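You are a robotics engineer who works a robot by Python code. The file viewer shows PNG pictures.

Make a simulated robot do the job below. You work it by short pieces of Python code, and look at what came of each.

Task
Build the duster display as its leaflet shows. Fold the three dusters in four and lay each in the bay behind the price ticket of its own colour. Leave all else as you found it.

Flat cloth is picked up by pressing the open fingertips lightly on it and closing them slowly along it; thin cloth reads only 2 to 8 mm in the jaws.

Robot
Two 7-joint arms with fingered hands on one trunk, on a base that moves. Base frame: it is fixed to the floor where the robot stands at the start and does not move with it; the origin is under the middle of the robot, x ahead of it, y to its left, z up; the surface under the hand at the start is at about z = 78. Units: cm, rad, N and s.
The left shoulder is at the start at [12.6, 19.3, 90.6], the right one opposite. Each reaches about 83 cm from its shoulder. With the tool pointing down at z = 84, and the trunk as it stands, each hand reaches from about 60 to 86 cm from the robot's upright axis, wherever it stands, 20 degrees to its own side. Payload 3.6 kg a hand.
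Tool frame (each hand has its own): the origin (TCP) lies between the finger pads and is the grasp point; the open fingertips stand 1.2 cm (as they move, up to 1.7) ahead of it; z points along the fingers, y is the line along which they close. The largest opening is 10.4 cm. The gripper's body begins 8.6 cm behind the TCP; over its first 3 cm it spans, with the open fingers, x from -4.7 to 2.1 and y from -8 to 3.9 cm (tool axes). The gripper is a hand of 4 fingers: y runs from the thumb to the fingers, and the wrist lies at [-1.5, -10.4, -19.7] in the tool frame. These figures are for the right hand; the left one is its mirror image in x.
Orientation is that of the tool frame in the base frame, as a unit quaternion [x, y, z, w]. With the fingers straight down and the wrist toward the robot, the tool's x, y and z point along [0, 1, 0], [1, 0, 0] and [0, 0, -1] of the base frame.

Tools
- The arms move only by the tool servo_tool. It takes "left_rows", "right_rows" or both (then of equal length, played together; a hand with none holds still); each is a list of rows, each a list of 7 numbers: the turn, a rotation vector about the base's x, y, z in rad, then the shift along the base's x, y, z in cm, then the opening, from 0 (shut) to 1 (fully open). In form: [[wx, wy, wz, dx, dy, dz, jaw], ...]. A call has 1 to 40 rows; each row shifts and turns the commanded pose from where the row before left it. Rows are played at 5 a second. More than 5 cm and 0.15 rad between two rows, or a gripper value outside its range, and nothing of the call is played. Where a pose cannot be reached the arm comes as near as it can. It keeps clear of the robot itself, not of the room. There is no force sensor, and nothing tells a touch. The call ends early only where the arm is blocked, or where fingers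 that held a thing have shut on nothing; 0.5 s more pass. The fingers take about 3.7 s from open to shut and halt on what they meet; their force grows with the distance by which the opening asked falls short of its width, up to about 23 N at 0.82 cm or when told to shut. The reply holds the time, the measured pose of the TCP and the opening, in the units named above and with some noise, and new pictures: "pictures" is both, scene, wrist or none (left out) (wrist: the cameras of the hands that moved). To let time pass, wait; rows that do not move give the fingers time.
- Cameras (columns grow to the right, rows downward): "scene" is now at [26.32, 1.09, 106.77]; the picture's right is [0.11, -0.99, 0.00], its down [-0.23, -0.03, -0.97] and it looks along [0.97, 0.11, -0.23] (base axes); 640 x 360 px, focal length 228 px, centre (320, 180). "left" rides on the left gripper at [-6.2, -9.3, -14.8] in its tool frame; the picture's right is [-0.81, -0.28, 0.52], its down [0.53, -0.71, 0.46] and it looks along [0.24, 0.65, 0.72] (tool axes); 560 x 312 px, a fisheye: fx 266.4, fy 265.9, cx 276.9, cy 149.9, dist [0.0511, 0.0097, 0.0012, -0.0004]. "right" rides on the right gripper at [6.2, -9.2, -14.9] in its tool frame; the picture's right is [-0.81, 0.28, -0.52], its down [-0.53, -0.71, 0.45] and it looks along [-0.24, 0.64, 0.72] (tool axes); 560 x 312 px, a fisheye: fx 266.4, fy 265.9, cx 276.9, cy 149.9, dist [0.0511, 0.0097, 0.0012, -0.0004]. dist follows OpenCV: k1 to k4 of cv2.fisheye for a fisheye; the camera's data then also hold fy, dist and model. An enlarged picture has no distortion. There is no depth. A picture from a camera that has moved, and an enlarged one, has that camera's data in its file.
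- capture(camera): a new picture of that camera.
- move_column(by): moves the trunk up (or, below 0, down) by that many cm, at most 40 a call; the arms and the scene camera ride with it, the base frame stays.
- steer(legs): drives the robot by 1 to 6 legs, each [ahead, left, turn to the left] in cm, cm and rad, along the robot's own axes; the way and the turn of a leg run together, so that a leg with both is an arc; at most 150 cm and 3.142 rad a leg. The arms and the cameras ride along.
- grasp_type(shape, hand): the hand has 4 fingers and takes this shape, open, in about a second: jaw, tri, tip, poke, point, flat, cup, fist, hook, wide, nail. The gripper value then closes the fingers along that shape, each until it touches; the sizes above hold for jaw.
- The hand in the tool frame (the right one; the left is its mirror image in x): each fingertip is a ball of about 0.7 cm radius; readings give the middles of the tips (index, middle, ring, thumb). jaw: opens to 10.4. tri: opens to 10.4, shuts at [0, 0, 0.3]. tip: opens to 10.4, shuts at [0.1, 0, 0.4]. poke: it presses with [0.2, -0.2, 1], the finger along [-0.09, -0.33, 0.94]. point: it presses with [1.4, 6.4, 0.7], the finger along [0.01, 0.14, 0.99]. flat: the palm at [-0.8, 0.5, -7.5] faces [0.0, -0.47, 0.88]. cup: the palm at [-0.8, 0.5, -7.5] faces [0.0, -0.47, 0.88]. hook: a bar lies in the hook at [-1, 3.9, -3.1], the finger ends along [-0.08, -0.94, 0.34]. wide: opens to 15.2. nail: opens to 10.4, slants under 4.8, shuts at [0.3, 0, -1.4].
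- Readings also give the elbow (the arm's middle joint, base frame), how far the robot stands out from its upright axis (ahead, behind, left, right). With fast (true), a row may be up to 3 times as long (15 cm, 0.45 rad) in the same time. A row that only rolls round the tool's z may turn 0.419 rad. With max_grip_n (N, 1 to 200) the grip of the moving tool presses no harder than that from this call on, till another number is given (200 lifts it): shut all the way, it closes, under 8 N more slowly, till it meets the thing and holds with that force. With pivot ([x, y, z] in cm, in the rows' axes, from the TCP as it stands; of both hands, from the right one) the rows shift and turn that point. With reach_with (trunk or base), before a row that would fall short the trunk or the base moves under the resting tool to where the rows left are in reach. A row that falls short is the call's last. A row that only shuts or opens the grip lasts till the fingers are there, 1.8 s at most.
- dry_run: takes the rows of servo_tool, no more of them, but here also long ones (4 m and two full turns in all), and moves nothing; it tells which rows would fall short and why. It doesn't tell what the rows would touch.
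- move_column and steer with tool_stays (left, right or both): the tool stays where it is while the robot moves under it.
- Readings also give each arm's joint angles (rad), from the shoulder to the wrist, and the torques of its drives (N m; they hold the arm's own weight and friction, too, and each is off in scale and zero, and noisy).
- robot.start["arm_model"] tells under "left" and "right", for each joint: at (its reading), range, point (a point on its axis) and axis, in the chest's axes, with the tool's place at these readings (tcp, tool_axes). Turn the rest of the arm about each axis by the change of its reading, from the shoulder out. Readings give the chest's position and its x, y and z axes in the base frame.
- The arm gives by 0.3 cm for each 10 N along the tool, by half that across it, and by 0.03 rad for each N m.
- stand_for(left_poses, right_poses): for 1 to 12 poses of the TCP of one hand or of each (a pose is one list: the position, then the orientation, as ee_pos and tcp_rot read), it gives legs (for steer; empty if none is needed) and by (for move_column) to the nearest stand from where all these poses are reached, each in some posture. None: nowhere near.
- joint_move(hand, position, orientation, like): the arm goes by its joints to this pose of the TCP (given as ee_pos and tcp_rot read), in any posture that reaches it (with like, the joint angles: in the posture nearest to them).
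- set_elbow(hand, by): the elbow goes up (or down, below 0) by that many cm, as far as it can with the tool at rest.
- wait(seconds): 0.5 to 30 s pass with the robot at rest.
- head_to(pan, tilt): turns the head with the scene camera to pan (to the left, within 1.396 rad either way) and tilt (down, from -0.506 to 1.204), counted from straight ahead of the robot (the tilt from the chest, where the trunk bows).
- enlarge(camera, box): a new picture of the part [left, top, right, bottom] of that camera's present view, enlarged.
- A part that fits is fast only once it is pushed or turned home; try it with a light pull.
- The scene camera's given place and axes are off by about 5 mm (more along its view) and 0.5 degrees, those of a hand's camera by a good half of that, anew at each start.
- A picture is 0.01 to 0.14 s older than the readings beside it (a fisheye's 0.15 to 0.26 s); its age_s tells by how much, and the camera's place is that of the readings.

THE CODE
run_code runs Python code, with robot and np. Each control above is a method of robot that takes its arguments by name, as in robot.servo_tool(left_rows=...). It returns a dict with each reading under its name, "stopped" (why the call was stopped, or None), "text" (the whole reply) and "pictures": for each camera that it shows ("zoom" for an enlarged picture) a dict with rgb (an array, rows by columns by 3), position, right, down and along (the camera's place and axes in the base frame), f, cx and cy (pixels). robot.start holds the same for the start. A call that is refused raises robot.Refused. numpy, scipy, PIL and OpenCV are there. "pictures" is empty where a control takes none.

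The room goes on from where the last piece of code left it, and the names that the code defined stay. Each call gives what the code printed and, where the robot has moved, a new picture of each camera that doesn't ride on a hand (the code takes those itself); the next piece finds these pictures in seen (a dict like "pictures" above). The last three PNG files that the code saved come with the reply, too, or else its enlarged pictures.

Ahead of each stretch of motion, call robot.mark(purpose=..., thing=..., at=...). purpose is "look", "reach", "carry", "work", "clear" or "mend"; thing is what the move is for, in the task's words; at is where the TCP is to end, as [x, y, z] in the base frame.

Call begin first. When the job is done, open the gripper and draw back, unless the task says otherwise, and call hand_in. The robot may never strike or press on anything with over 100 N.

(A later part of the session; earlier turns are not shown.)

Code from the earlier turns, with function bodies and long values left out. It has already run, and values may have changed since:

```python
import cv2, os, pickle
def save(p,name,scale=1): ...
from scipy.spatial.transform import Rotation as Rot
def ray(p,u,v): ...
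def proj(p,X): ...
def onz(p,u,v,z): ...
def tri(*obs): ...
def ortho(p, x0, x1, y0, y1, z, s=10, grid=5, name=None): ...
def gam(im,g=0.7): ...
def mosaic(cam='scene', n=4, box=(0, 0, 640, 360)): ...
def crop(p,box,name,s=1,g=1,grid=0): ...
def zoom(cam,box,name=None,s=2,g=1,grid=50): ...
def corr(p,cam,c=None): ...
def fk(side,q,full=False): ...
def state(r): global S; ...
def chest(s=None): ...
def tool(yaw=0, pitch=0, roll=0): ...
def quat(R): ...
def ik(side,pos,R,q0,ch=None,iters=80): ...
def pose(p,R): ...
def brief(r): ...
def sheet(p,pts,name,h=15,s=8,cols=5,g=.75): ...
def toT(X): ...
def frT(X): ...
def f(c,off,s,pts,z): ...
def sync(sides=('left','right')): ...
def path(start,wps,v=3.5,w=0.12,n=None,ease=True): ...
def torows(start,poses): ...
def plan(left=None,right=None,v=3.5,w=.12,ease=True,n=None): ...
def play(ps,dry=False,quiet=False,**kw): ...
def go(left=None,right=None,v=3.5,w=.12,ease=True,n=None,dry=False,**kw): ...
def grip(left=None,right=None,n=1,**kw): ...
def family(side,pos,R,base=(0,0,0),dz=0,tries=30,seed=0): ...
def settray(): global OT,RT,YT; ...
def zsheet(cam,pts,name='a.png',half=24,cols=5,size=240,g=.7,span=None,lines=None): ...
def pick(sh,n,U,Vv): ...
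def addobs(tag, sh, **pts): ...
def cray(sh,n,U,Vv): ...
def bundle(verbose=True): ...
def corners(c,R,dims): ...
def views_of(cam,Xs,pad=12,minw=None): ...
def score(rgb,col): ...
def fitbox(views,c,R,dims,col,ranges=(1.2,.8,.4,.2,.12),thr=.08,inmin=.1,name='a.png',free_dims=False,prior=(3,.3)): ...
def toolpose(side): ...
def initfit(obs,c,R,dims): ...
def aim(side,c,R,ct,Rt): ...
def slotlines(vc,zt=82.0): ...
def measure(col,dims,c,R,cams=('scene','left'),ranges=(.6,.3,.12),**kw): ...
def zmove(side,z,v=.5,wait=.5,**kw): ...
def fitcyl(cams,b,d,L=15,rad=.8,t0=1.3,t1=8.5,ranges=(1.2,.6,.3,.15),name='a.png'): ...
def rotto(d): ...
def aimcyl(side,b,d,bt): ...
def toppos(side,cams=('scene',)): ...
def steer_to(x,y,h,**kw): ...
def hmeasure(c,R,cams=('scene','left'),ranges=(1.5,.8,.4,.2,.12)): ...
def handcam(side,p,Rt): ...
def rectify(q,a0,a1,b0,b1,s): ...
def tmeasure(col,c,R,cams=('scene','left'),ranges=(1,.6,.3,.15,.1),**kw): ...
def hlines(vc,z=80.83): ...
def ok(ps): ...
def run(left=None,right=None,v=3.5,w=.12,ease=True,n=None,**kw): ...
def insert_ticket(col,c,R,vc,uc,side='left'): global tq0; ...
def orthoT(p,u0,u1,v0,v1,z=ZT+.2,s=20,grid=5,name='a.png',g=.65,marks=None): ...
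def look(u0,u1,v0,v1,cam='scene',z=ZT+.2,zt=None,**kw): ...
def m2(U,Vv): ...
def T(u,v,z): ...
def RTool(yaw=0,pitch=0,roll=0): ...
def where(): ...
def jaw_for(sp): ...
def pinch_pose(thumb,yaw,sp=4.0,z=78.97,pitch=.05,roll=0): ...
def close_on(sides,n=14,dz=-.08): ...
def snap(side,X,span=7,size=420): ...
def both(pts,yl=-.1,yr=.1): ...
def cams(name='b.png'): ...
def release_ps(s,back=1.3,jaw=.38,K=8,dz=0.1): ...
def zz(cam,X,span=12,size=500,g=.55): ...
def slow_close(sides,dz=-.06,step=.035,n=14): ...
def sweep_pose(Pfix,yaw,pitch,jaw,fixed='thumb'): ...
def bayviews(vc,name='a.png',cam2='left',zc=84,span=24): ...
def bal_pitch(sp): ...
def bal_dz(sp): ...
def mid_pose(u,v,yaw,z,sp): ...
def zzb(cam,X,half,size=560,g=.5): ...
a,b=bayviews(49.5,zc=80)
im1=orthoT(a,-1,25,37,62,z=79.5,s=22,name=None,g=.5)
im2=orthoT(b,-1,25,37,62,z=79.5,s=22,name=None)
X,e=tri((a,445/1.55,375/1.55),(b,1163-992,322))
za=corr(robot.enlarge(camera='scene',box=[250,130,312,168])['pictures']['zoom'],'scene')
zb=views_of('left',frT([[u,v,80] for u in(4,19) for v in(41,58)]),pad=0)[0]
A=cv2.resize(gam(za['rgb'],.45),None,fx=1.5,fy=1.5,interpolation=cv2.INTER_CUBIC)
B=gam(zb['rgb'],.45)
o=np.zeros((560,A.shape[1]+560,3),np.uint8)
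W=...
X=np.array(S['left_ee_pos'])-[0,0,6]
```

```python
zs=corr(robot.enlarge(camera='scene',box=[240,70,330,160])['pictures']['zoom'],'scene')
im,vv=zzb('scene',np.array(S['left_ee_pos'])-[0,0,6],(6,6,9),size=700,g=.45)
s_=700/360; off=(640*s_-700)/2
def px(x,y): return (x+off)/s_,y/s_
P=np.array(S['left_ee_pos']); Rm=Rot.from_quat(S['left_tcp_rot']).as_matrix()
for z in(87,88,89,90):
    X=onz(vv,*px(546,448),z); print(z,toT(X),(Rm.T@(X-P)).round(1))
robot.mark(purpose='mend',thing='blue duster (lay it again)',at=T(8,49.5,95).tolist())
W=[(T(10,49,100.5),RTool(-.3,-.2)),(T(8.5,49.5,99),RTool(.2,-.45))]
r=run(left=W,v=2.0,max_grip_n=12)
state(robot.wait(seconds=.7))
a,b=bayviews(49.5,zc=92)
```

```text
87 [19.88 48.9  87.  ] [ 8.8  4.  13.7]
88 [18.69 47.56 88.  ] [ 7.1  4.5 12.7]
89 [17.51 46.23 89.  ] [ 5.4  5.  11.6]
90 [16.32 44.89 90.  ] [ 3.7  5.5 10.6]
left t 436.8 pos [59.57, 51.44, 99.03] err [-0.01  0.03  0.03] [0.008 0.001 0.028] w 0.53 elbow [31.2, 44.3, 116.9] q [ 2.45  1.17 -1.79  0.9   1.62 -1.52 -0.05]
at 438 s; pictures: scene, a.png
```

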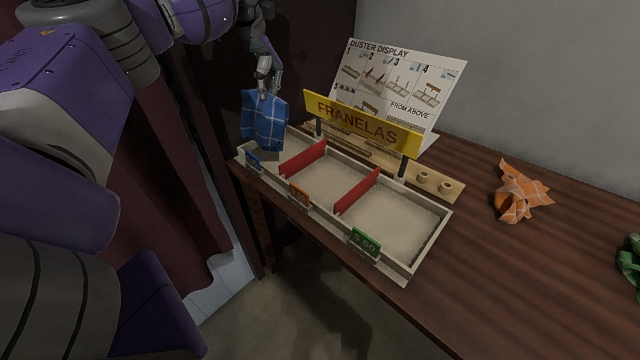

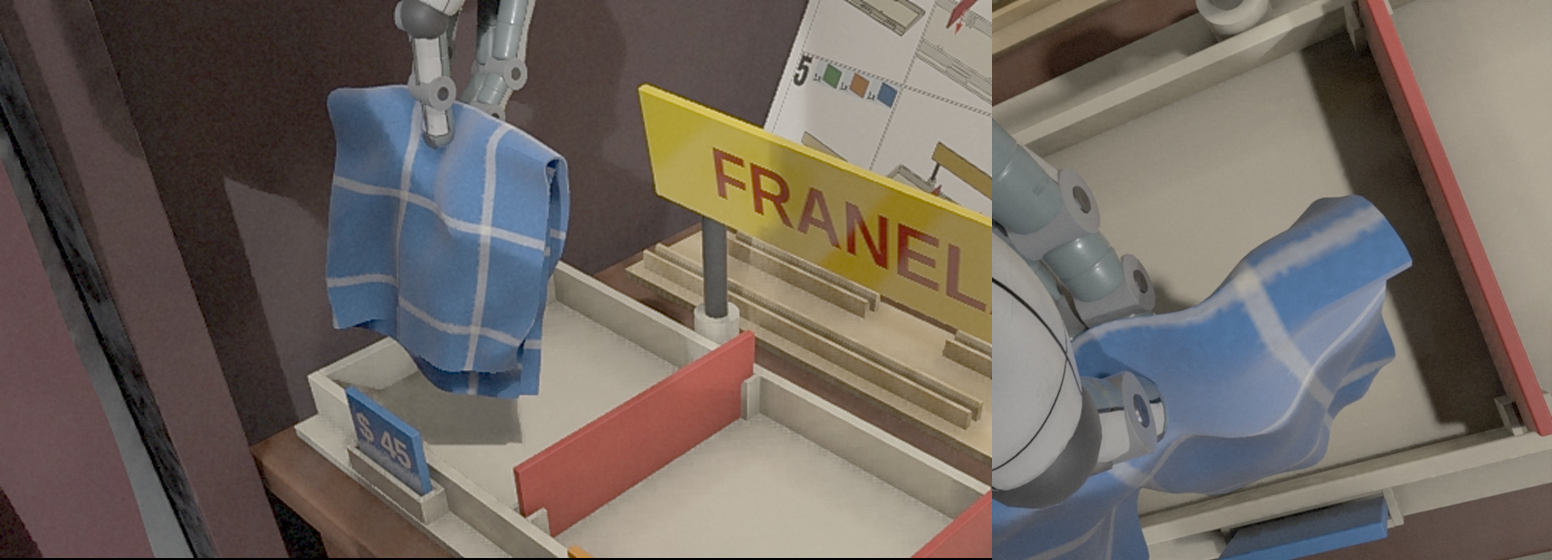

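```python
robot.mark(purpose='carry',thing='blue duster',at=T(12.5,49.5,87.3).tolist())
W=[(T(8.5,49.5,93),RTool(.2,-.45)),(T(9.5,49.5,91.3),RTool(.2,-.45)),(T(13,49.5,90.3),RTool(.1,-.35)),(T(12.6,49.5,87.3),RTool(.05,-.35))]
r=run(left=W,v=1.1,max_grip_n=12)
state(robot.wait(seconds=.5))
def bay2(vc,cam2='left',box=None):
    a,b=bayviews(vc,zc=80,cam2=cam2)
    im1=orthoT(a,-1,25,vc-12.5,vc+12.5,z=79.5,s=22,name=None,g=.5); im2=orthoT(b,-1,25,vc-12.5,vc+12.5,z=79.5,s=22,name=None)
    save(np.hstack([im1,im2]),'b.png'); return a,b
a,b=bay2(49.5)
```

```text
left t 441.6 pos [63.59, 51.13, 87.37] err [-0.08  0.07  0.07] [0.01  0.001 0.035] w 0.53 elbow [33.3, 43.2, 112.6] q [ 2.14  1.11 -1.78  0.82  1.77 -1.16 -0.24]
at 442 s; pictures: scene, a.png, b.png
```

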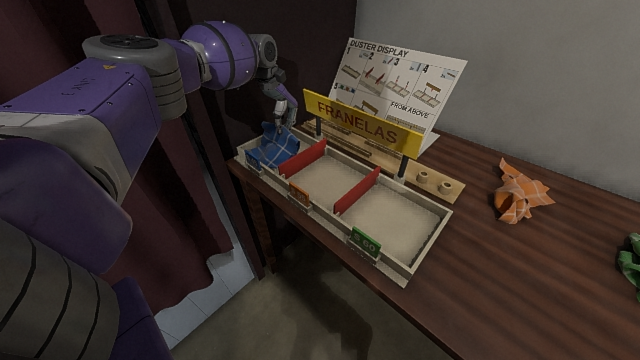

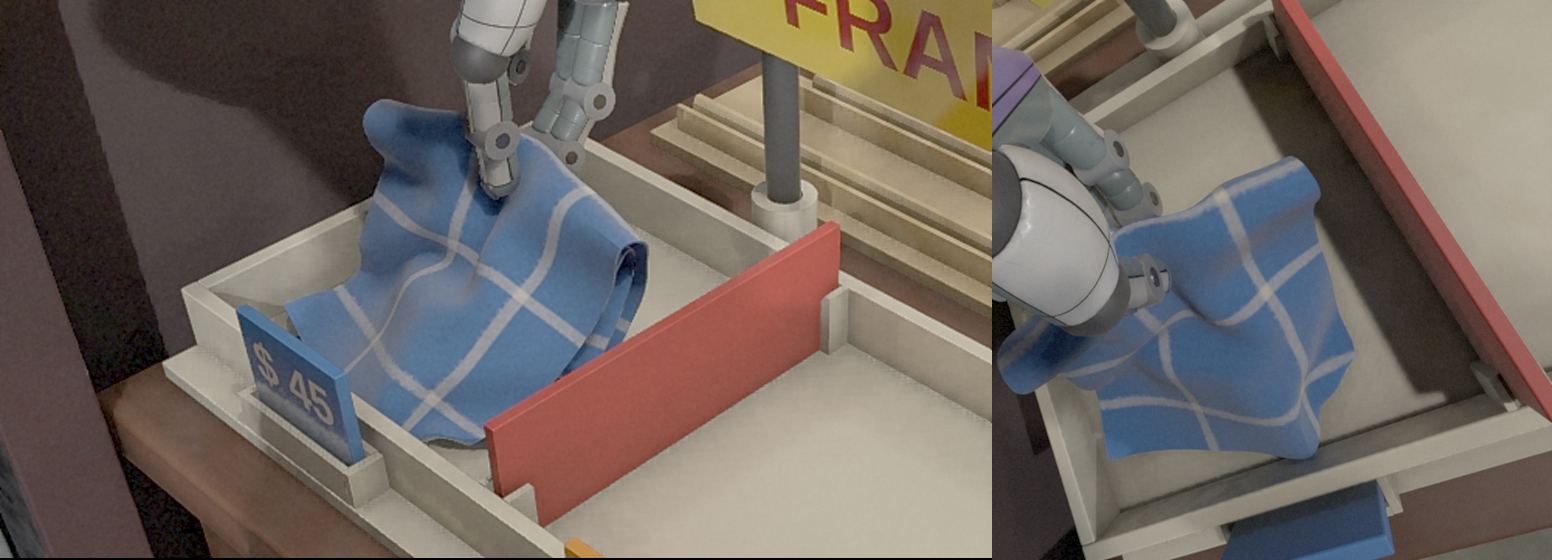

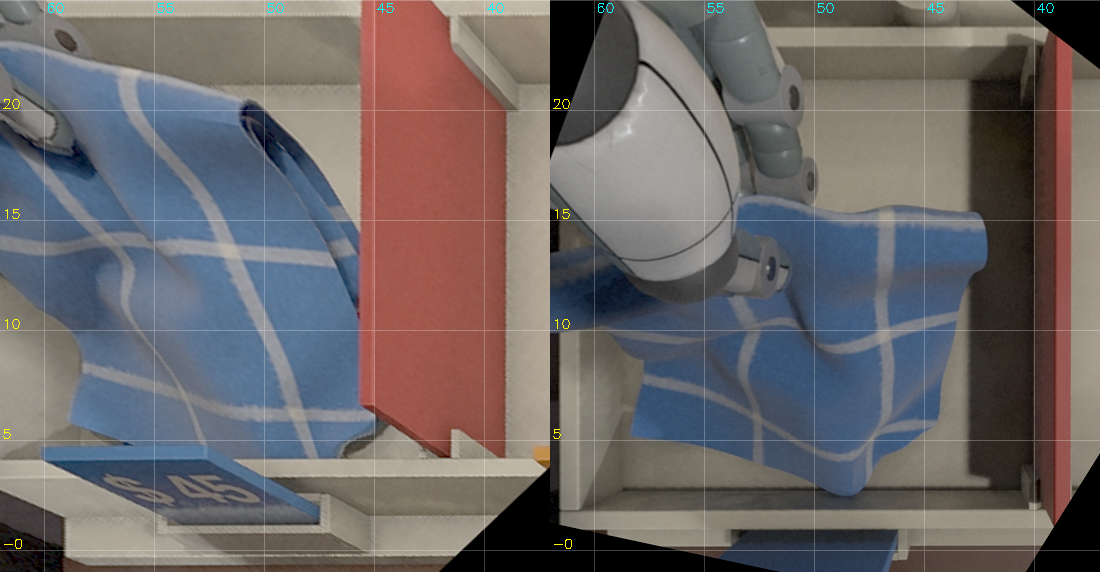

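```python
sync(['left'])
robot.mark(purpose='carry',thing='blue duster',at=T(18,49.5,80.9).tolist())
W=[(T(15.2,49.5,84.6),RTool(.03,-.2)),(T(17.2,49.5,82.3),RTool(0,-.05)),(T(18.0,49.5,80.9),RTool(0,0))]
r=run(left=W,v=1.1,max_grip_n=12)
state(robot.wait(seconds=.5))
a,b=bay2(49.5)
```

```text
left t 444.7 pos [69.05, 50.55, 80.88] err [ 0.   -0.05 -0.02] [ 0.     0.003 -0.005] w 0.53 elbow [32.6, 43.4, 108.2] q [ 1.84  1.12 -1.6   0.8   2.   -0.7  -0.52]
at 445 s; pictures: scene, a.png, b.png
```

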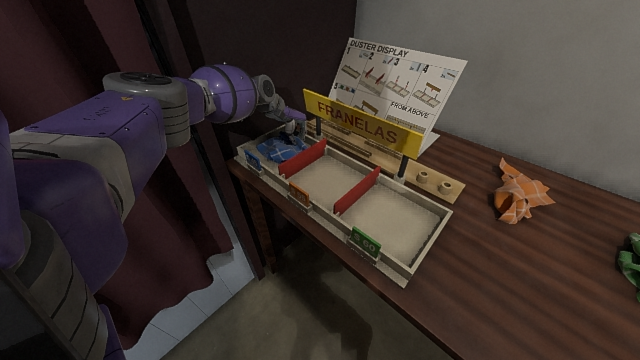

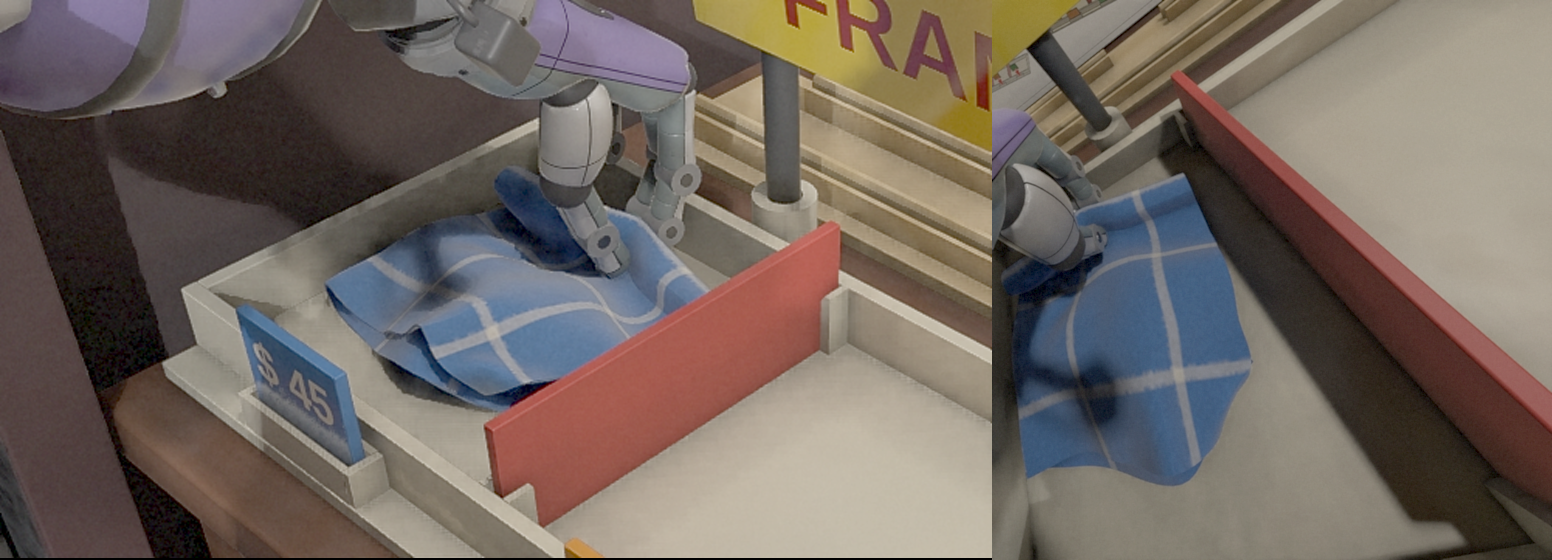

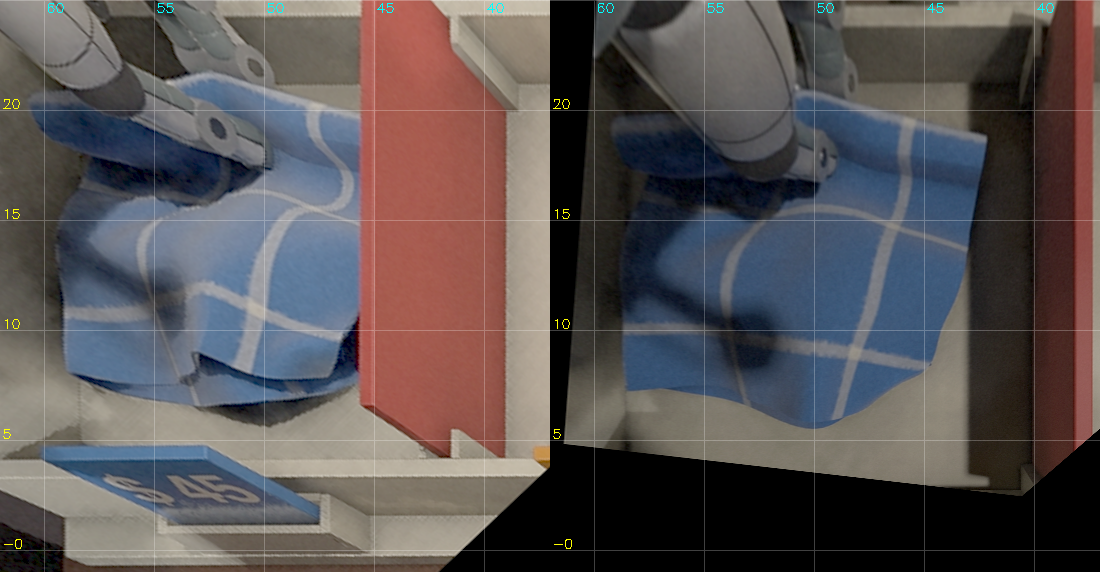

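```python
X,e=tri((a,490/1.55,332/1.55),(b,1178-992,372)); print('crossing near',toT(X),e)
X,e=tri((a,622/1.55,322/1.55),(b,1153-992,250)); print('crossing far',toT(X),e)
X,e=tri((a,413/1.55,290/1.55),(b,1083-992,395)); print('crossing near left',toT(X),e)
X,e=tri((a,327/1.55,283/1.55),(b,1026-992,470)); print('crease corner',toT(X),e)
za=corr(robot.enlarge(camera='scene',box=[250,130,312,168])['pictures']['zoom'],'scene')
zb=views_of('left',frT([[u,v,80] for u in(4,19) for v in(41,58)]),pad=0)[0]
A=cv2.resize(gam(za['rgb'],.45),None,fx=1.5,fy=1.5,interpolation=cv2.INTER_CUBIC); B=gam(zb['rgb'],.45)
o=np.zeros((560,A.shape[1]+560,3),np.uint8); o[:A.shape[0],:A.shape[1]]=A; o[:,A.shape[1]:]=B
save(o,'a.png')
```

```text
crossing near [ 8.93 47.47 82.04] [0.09, 0.09]
crossing far [14.99 46.34 79.91] [0.05, 0.05]
crossing near left [ 9.4  53.15 81.06] [0.33, 0.33]
crease corner [ 7.62 57.86 80.22] [0.0, 0.0]
at 445 s; pictures: a.png
```

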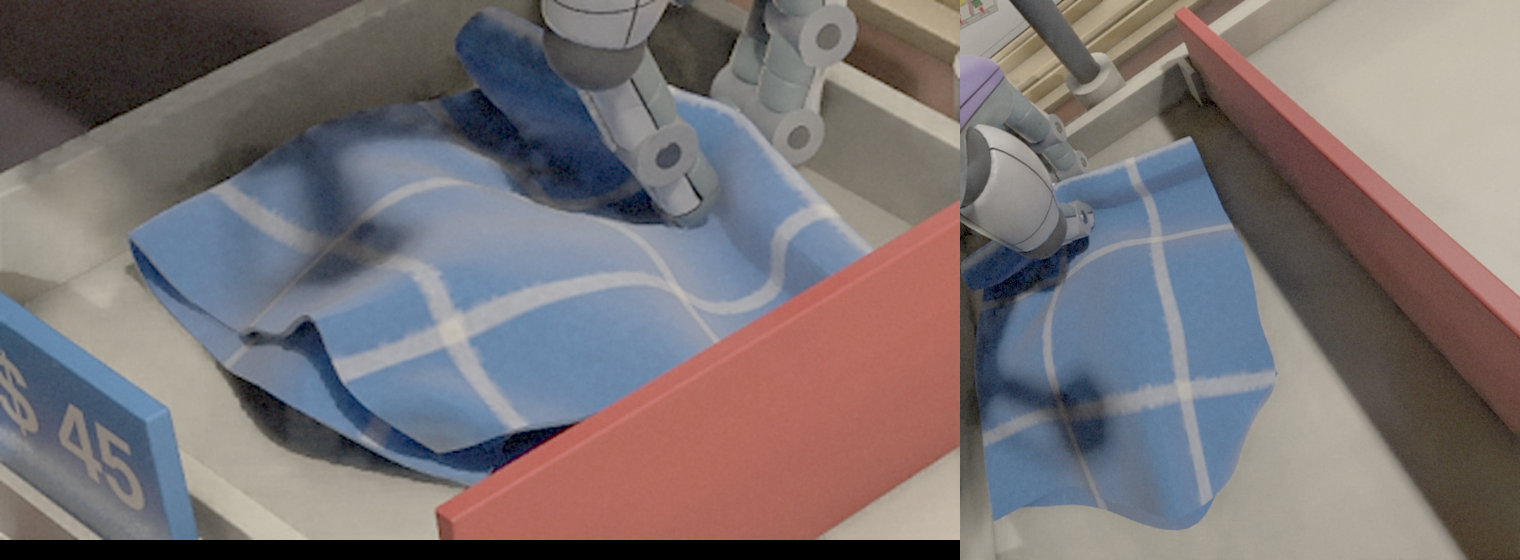

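```python
robot.mark(purpose='clear',thing='blue duster',at=T(13,48.5,86).tolist())
ps=[(T(18,49.5,80.9+.1*k),RTool(0,0),.2*k/4) for k in range(1,5)]
r=play({'left':ps},quiet=True)
r=run(left=[(T(18,49.5,83.6),RTool(0,.05),.22),(T(16.5,49.3,85.6),RTool(0,.08),.25),(T(13,48.8,86),RTool(0,.05),.3)],v=1.5)
state(robot.wait(seconds=.5))
a,b=bay2(49.5)
```

```text
left t 448.4 pos [64.03, 50.24, 86.01] err [ 0.02 -0.09  0.01] [ 0.001  0.003 -0.008] w 3.14 elbow [25.1, 47.5, 111.4] q [ 1.98  1.41 -1.66  1.25  1.8  -0.67 -0.28]
at 449 s; pictures: scene, a.png, b.png
```

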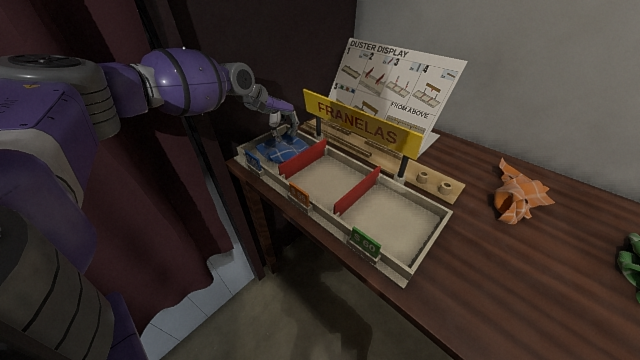

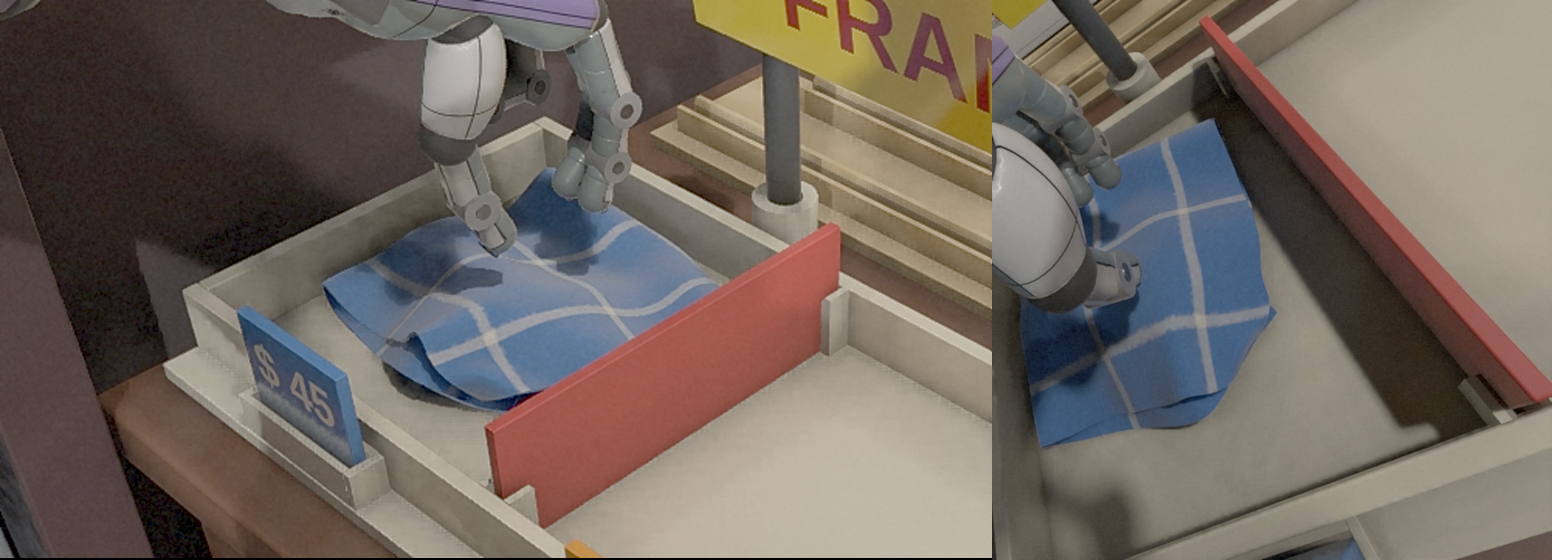

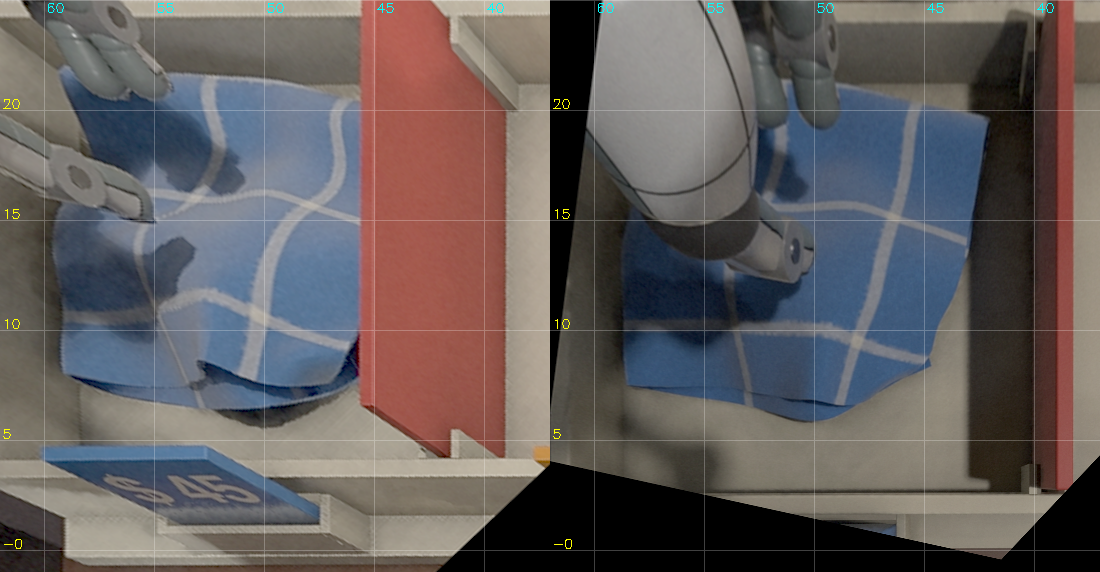

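```python
za=corr(robot.enlarge(camera='scene',box=[258,142,298,168])['pictures']['zoom'],'scene')
zb=views_of('left',frT([[u,v,80] for u in(4,13) for v in(42,52)]),pad=0)[0]
A=cv2.resize(gam(za['rgb'],.4),None,fx=1.5,fy=1.5,interpolation=cv2.INTER_CUBIC); B=gam(zb['rgb'],.4)
o=np.zeros((560,A.shape[1]+560,3),np.uint8); o[:A.shape[0],:A.shape[1]]=A; o[:,A.shape[1]:]=B
save(o,'a.png')
```

```text
at 449 s; pictures: a.png
```

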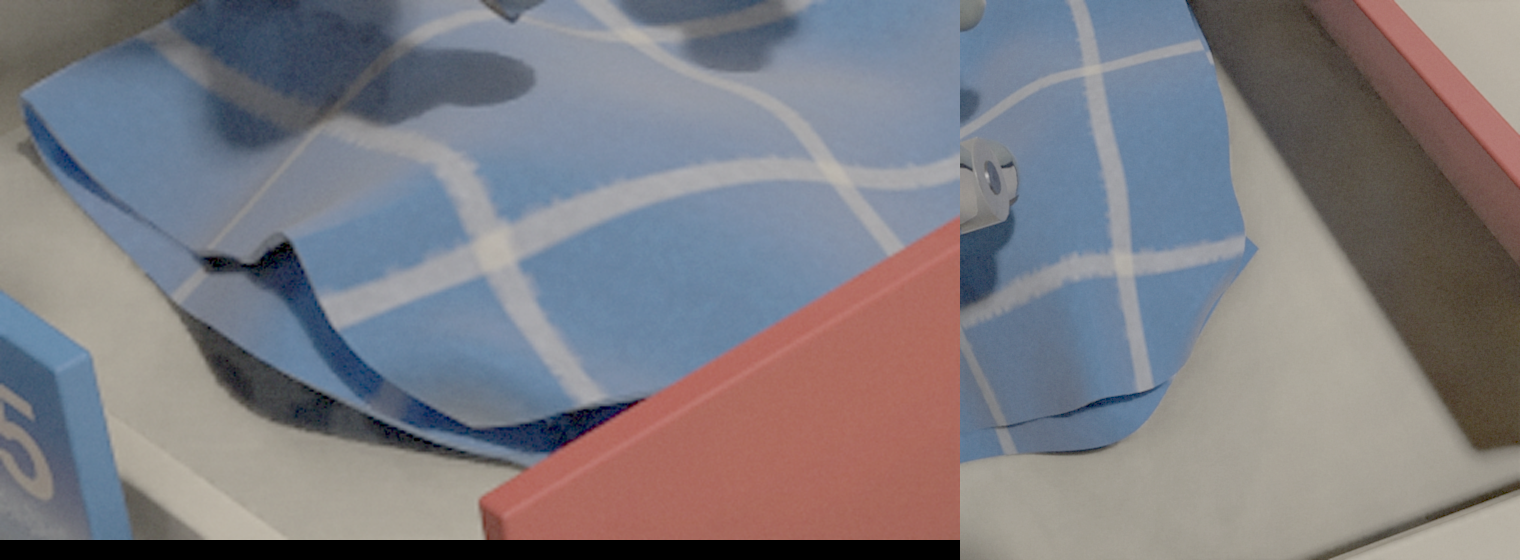

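```python
robot.mark(purpose='look',thing='blue duster (under the front corner)',at=T(6,45,89).tolist())
r=run(left=[(T(10,47,89),RTool(0,.4),.3),(T(6,45,89),RTool(0,.85),.3)],v=2.5,w=.14)
state(robot.wait(seconds=.5))
zb=views_of('left',frT([[u,v,z] for u in(5,14) for v in(42,58) for z in(79,83)]),pad=0)[0]
zc=views_of('left',frT([[u,v,z] for u in(6,11) for v in(43,50) for z in(79,82)]),pad=0)[0]
save(np.hstack([cv2.resize(gam(z['rgb'],.4),None,fx=1.4,fy=1.4,interpolation=cv2.INTER_CUBIC) for z in(zb,zc)]),'a.png')
print(toT(zb['position']))
```

```text
left t 450.9 pos [56.77, 47.07, 89.03] err [ 0.06 -0.07  0.03] [ 0.006 -0.002 -0.009] w 3.14 elbow [7.2, 44.6, 98.0] q [ 2.96  2.22 -2.5   1.76  2.68 -0.21 -1.63]
[-11.46  39.14  91.95]
at 453 s; pictures: scene, a.png
```

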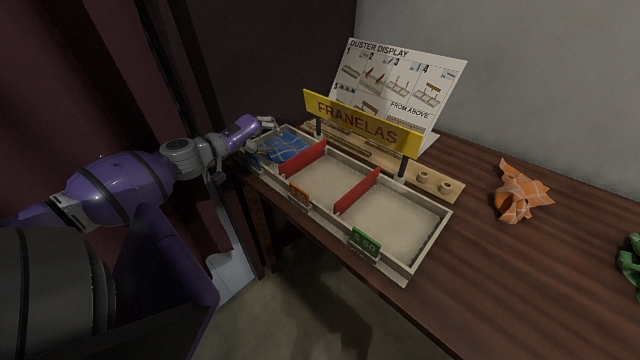

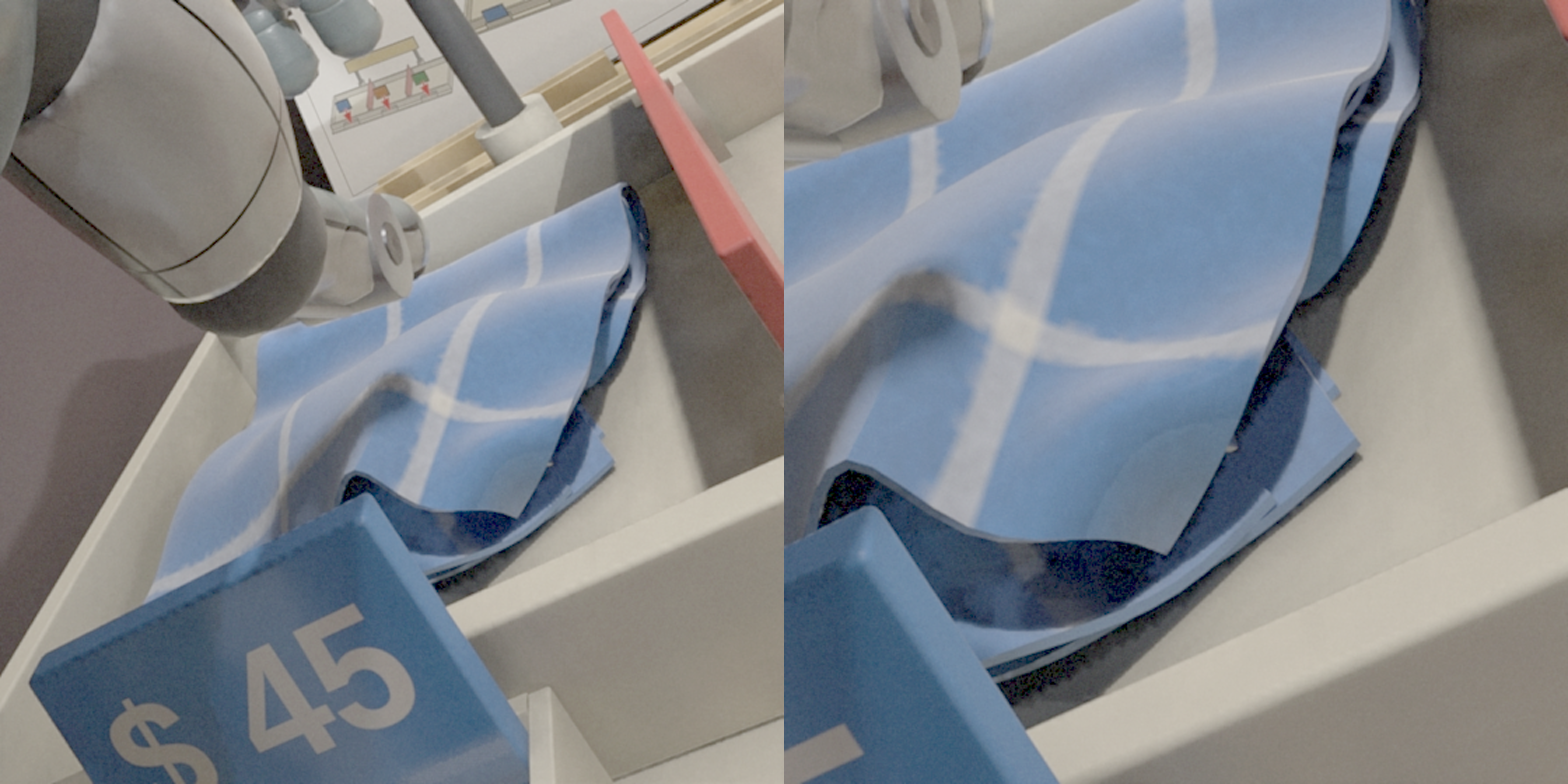

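```python
robot.mark(purpose='work',thing='blue duster (pat flat)',at=T(11.5,49,80.8).tolist())
j5=jaw_for(4.5)
r=run(left=[(T(9.5,47.5,88),RTool(0,.4),j5),(T(12,49,84.5),RTool(0,.05),j5)],v=2.5,w=.14,quiet=True)
r=run(left=[(T(11.8,49,81.6),RTool(0,.03),j5),(T(11.0,48.8,80.75),RTool(0,.03),j5)],v=.9)
r=run(left=[(T(10.4,48.4,80.75),RTool(0,.03),j5),(T(10.4,48.4,82),RTool(0,.03),j5),(T(11,48,88),RTool(0,.1),j5)],v=1.3)
state(robot.wait(seconds=.5))
a,b=bay2(49.5)
```

```text
left t 457.4 pos [61.98, 50.46, 80.77] err [-0.03 -0.04  0.02] [-0.006  0.001 -0.009] w 3.22 elbow [24.2, 47.6, 109.2] q [ 1.56  1.41 -1.34  1.25  1.8  -0.6  -0.32]
left t 459.5 pos [61.91, 49.66, 87.95] err [-0.03 -0.04 -0.05] [-0.001  0.001 -0.006] w 3.25 elbow [21.5, 48.6, 111.5] q [ 1.62  1.52 -1.25  1.41  1.71 -0.66 -0.2 ]
at 460 s; pictures: scene, a.png, b.png
```

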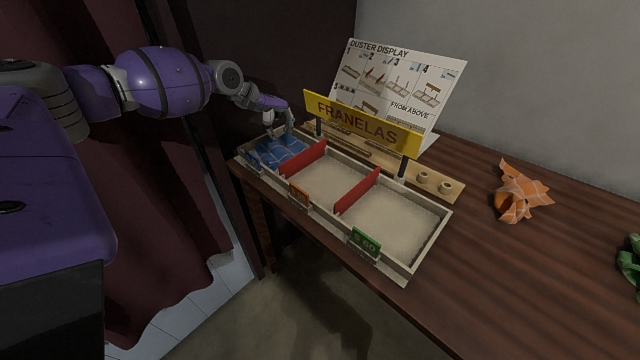

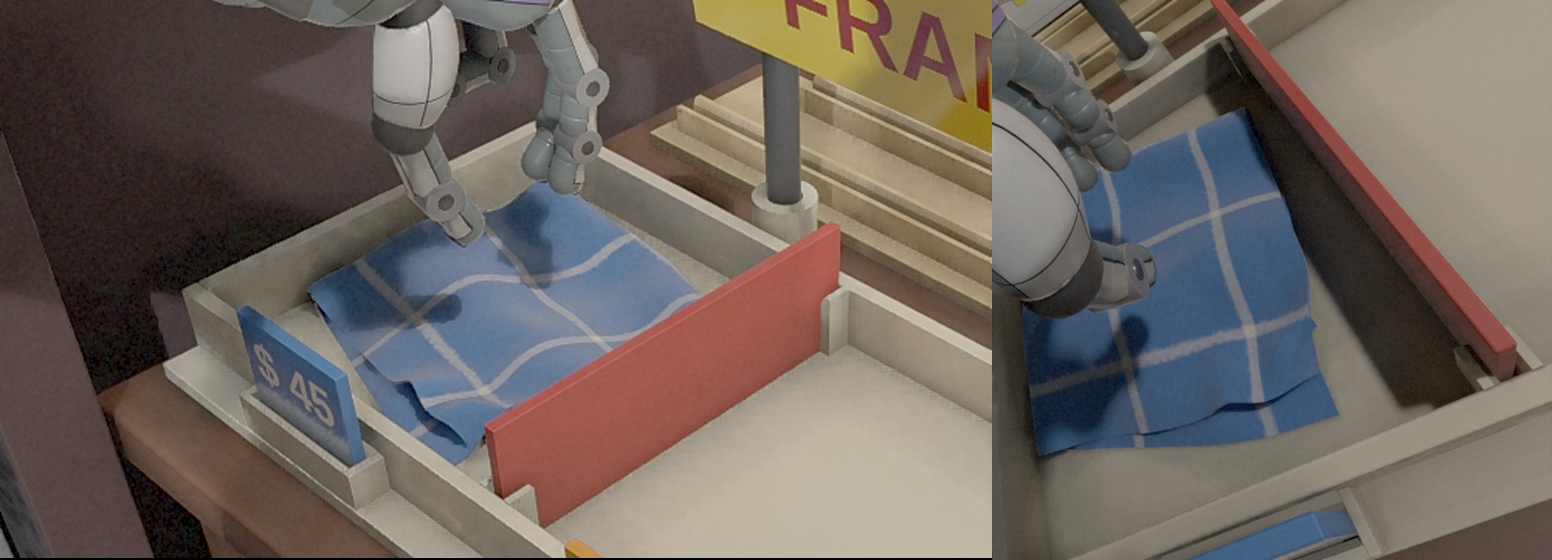

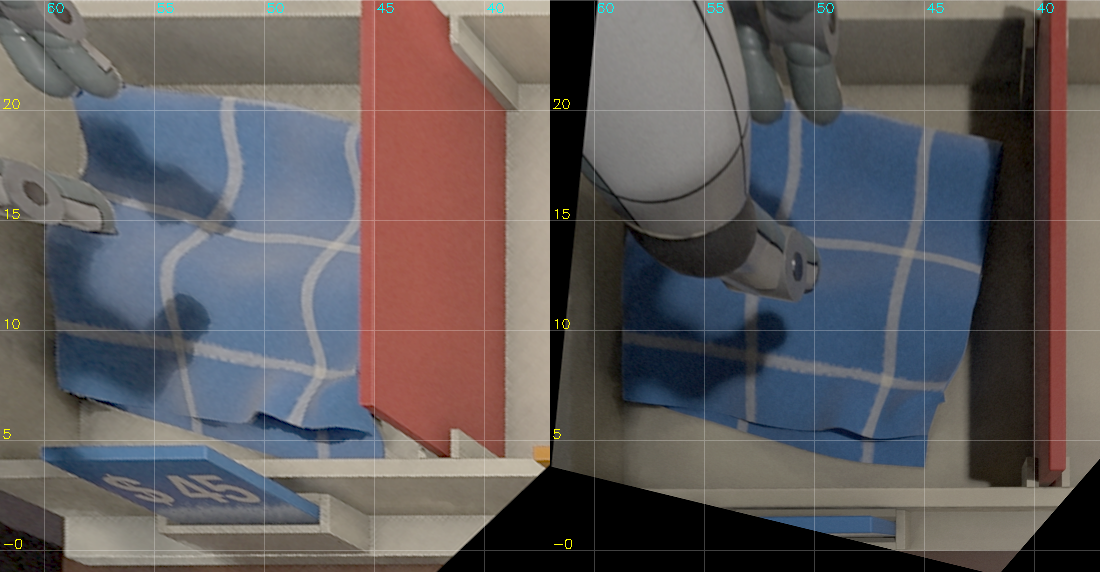

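```python
for n,pa,pb in[('near crossing',(487,392),(1250,332)),('near-left',(418,318),(1127,362)),('far crossing',(612,350),(1215,217))]:
    X,e=tri((a,pa[0]/1.55,pa[1]/1.55),(b,pb[0]-992,pb[1])); print(n,toT(X),e)
zo=views_of('scene',frT([[u,v,z] for u in(31,54) for v in(-20,-1) for z in(78,83)]),pad=0)[0]
save(cv2.resize(gam(zo['rgb'],.55),None,fx=2,fy=2,interpolation=cv2.INTER_CUBIC),'a.png')
zr=views_of('right',frT([[u,v,z] for u in(23,50) for v in(-46,-28) for z in(78,83)]),pad=0)[0]
zr2=views_of('right',frT([[u,v,z] for u in(31,54) for v in(-20,-1) for z in(78,83)]),pad=0)[0]
save(np.hstack([gam(zr2['rgb'],.55),gam(zr['rgb'],.55)]),'b.png',1.3)
orthoT(zo,28,58,-24,2,z=78.5,s=24,name='c.png')
```

```text
near crossing [ 7.49 46.52 80.24] [0.08, 0.08]
near-left [ 8.43 52.21 80.73] [0.03, 0.03]
far crossing [13.67 45.8  79.3 ] [0.19, 0.19]
at 460 s; pictures: a.png, b.png, c.png
```

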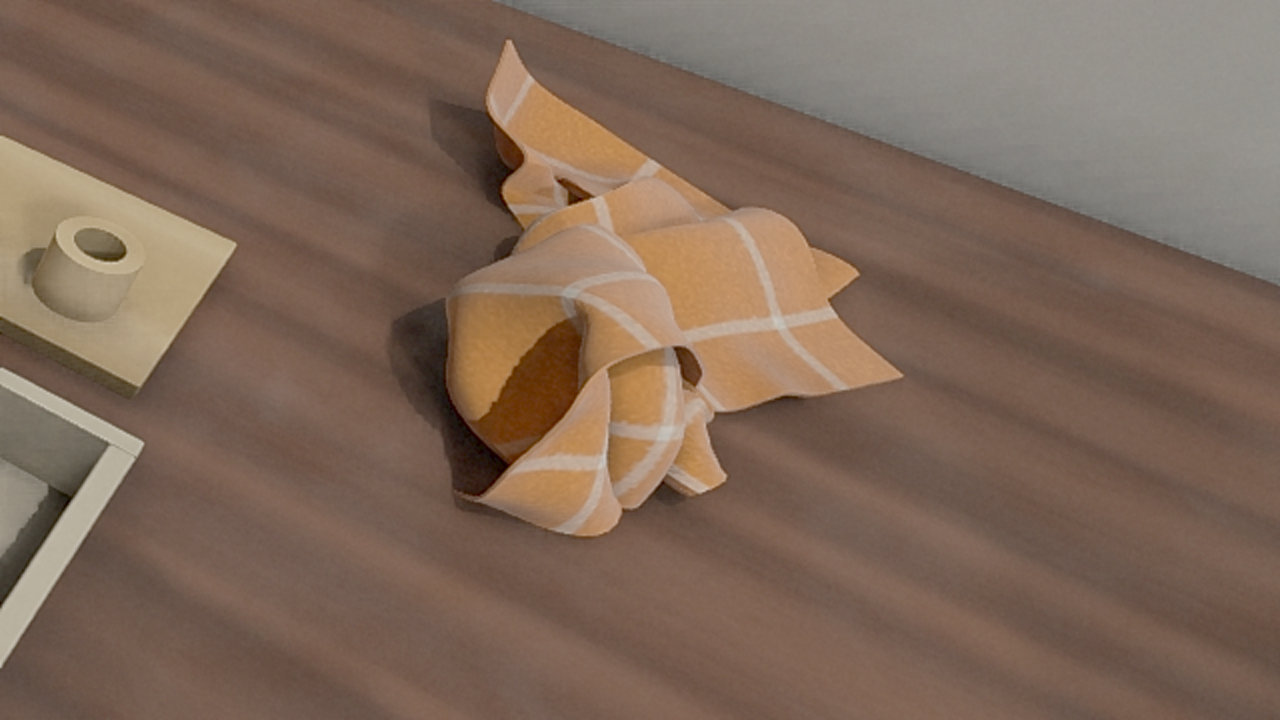

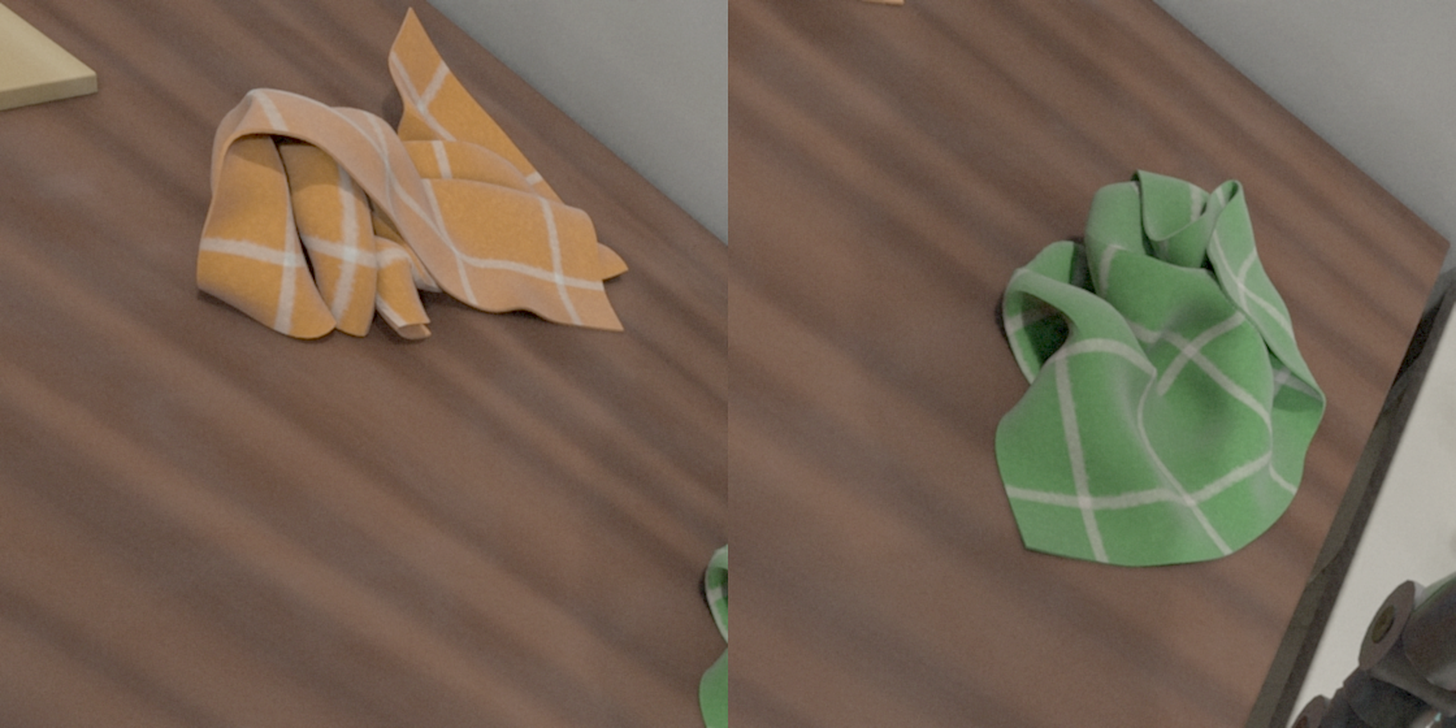

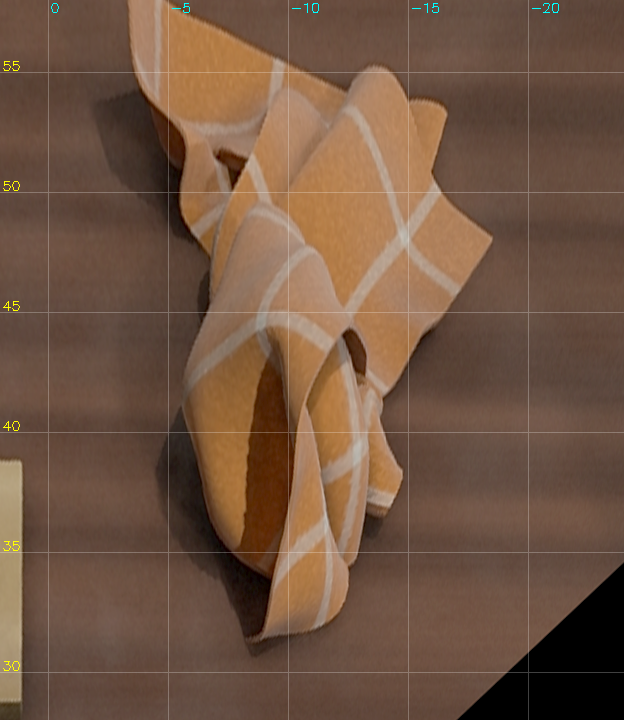

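```python
print(S['stands out'],S['chest position'],S['robot x, y, heading'],S['trunk travel left (down, up)'])
pts={'near tip':((455,491),(198,288)),'near cross':((604,463),(291,258)),'line end upper':((515,468),(201,245)),'line end lower':((565,531),(281,330)),'flat tip':((902,377),(623,329)),'flat cross':((781,323),(558,277)),'flat cross2':((668,338),(455,257)),'far tip':((510,40),(411,7)),'far2 tip':((859,274),(627,267)),'edge arch':((608,368),(228,143)),'line far':((735,220),(545,200))}
OP={}
for n,(pa,pb) in pts.items():
    X,e=tri((zo,pa[0]/2,pa[1]/2),(zr2,pb[0]/1.3,pb[1]/1.3)); OP[n]=toT(X); print(n,toT(X),e)
```

```text
[58.0, 27.0, 63.0, 57.0] [11.39, -1.06, 113.73] [5.36, -0.64, -0.084] [-36.0, 17.7]
near tip [31.91 -8.34 78.07] [0.01, 0.01]
near cross [ 33.35 -11.08  80.81] [0.15, 0.15]
line end upper [31.23 -9.06 80.57] [0.02, 0.02]
line end lower [ 32.45 -11.4   78.24] [0.06, 0.06]
flat tip [ 48.81 -18.7   78.1 ] [0.12, 0.12]
flat cross [ 48.42 -14.94  78.46] [0.1, 0.1]
flat cross2 [ 43.94 -11.94  78.76] [0.05, 0.05]
far tip [53.3  -3.   82.55] [0.11, 0.11]
far2 tip [ 52.85 -16.53  78.89] [0.12, 0.12]
edge arch [32.44 -9.36 84.48] [0.12, 0.12]
line far [ 51.14 -12.25  80.02] [0.07, 0.07]
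at 460 s; pictures: none, as the robot has not moved
```

```python
def pose7(p,R): return list(map(float,p))+list(map(float,Rot.from_matrix(R).as_quat()))
for yaw in(1.57,1.2,.8,0,-.64):
    d=np.array([np.cos(yaw),np.sin(yaw)])
    c=np.array([48.7,-17.6])+d*2.6 if yaw>.5 else np.array([46.3,-15.2])
    r=robot.stand_for(right_poses=[pose7(T(c[0],c[1],79.2),RTool(yaw,0))])
    print(yaw,{k:v for k,v in r.items() if k in('legs','by')}, r['text'][:300])
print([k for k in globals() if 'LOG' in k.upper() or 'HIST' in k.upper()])
print(robot.start.get('stands out'),robot.start.get('chest position'))
```

```text
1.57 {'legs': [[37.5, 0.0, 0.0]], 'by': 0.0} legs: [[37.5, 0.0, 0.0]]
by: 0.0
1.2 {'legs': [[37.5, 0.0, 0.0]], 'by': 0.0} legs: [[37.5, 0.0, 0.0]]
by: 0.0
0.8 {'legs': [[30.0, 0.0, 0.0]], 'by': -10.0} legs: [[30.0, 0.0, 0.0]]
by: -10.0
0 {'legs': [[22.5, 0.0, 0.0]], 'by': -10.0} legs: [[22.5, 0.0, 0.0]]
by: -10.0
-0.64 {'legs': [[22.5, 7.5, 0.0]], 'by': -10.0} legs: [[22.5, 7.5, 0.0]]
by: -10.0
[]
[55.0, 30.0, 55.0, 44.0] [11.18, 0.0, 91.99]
at 460 s; pictures: scene
```

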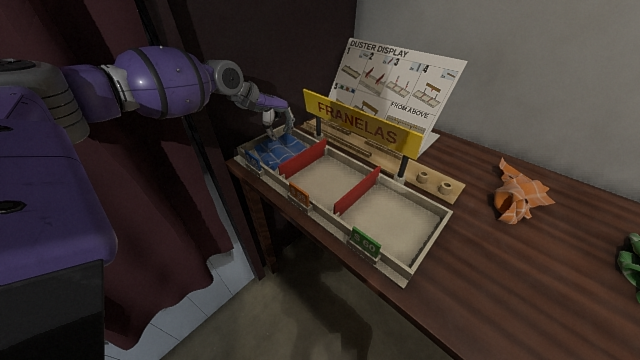

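```python
RN=RTool(.78,0,-1.0); zN=RN[:,2]
tgt=T(32.9,-10.5,80.9)
print(toT(tgt+zN)-toT(tgt), toT(tgt+RN@np.array([1.5,-10.4,-19.7])))
robot.mark(purpose='reach',thing='orange duster (near corner)',at=tgt.tolist())
r=robot.steer(legs=[[0,-11,0]]); state(r); sync(); print(r['stopped'],S['robot x, y, heading'])
r=robot.head_to(pan=0.1,tilt=.7); state(r)
j4=jaw_for(4.6)
WL=[(T(9,20,92),RTool(.2,.1,-.2),j4),(T(14,-3,91),RTool(.55,0,-.65),j4),(tgt-zN*10+[0,0,1.5],RN,j4),(tgt-zN*6,RN,j4)]
WR=[(T(8,-40,94),RTool(.3,0),.38)]
print(ok(plan(left=WL+[(tgt,RN,j4)],right=WR,v=3.2)))
r=run(left=WL,right=WR,v=3.2)
state(robot.wait(seconds=.5))
ia,za=zzb('scene',tgt,(5,5,5),size=520,g=.55); ib,zb=zzb('left',tgt,(4,4,4),size=520,g=.55); ic,zc=zzb('right',tgt,(5,5,5),size=520,g=.55)
save(np.hstack([ia,ib,ic]),'a.png')
```

```text
[ 0.59 -0.6  -0.54] [13.28 -5.45 90.28]
None [4.69, -11.55, -0.085]
True
left t 468.6 pos [75.51, -6.62, 84.09] err [-0.02 -0.04 -0.05] [-0.005 -0.     0.001] w 3.36 elbow [36.3, 20.9, 96.1] q [ 1.4   0.61 -1.13  1.54  0.02 -0.82  2.38]
right t 468.6 pos [51.34, -37.77, 93.93] err [-0.08 -0.05 -0.07] [ 0.    -0.003 -0.002] w 3.86 elbow [20.3, -61.2, 113.0] q [ 2.13  1.26 -1.56  2.2  -1.97  1.08 -2.4 ]
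at 469 s; pictures: scene, a.png
```

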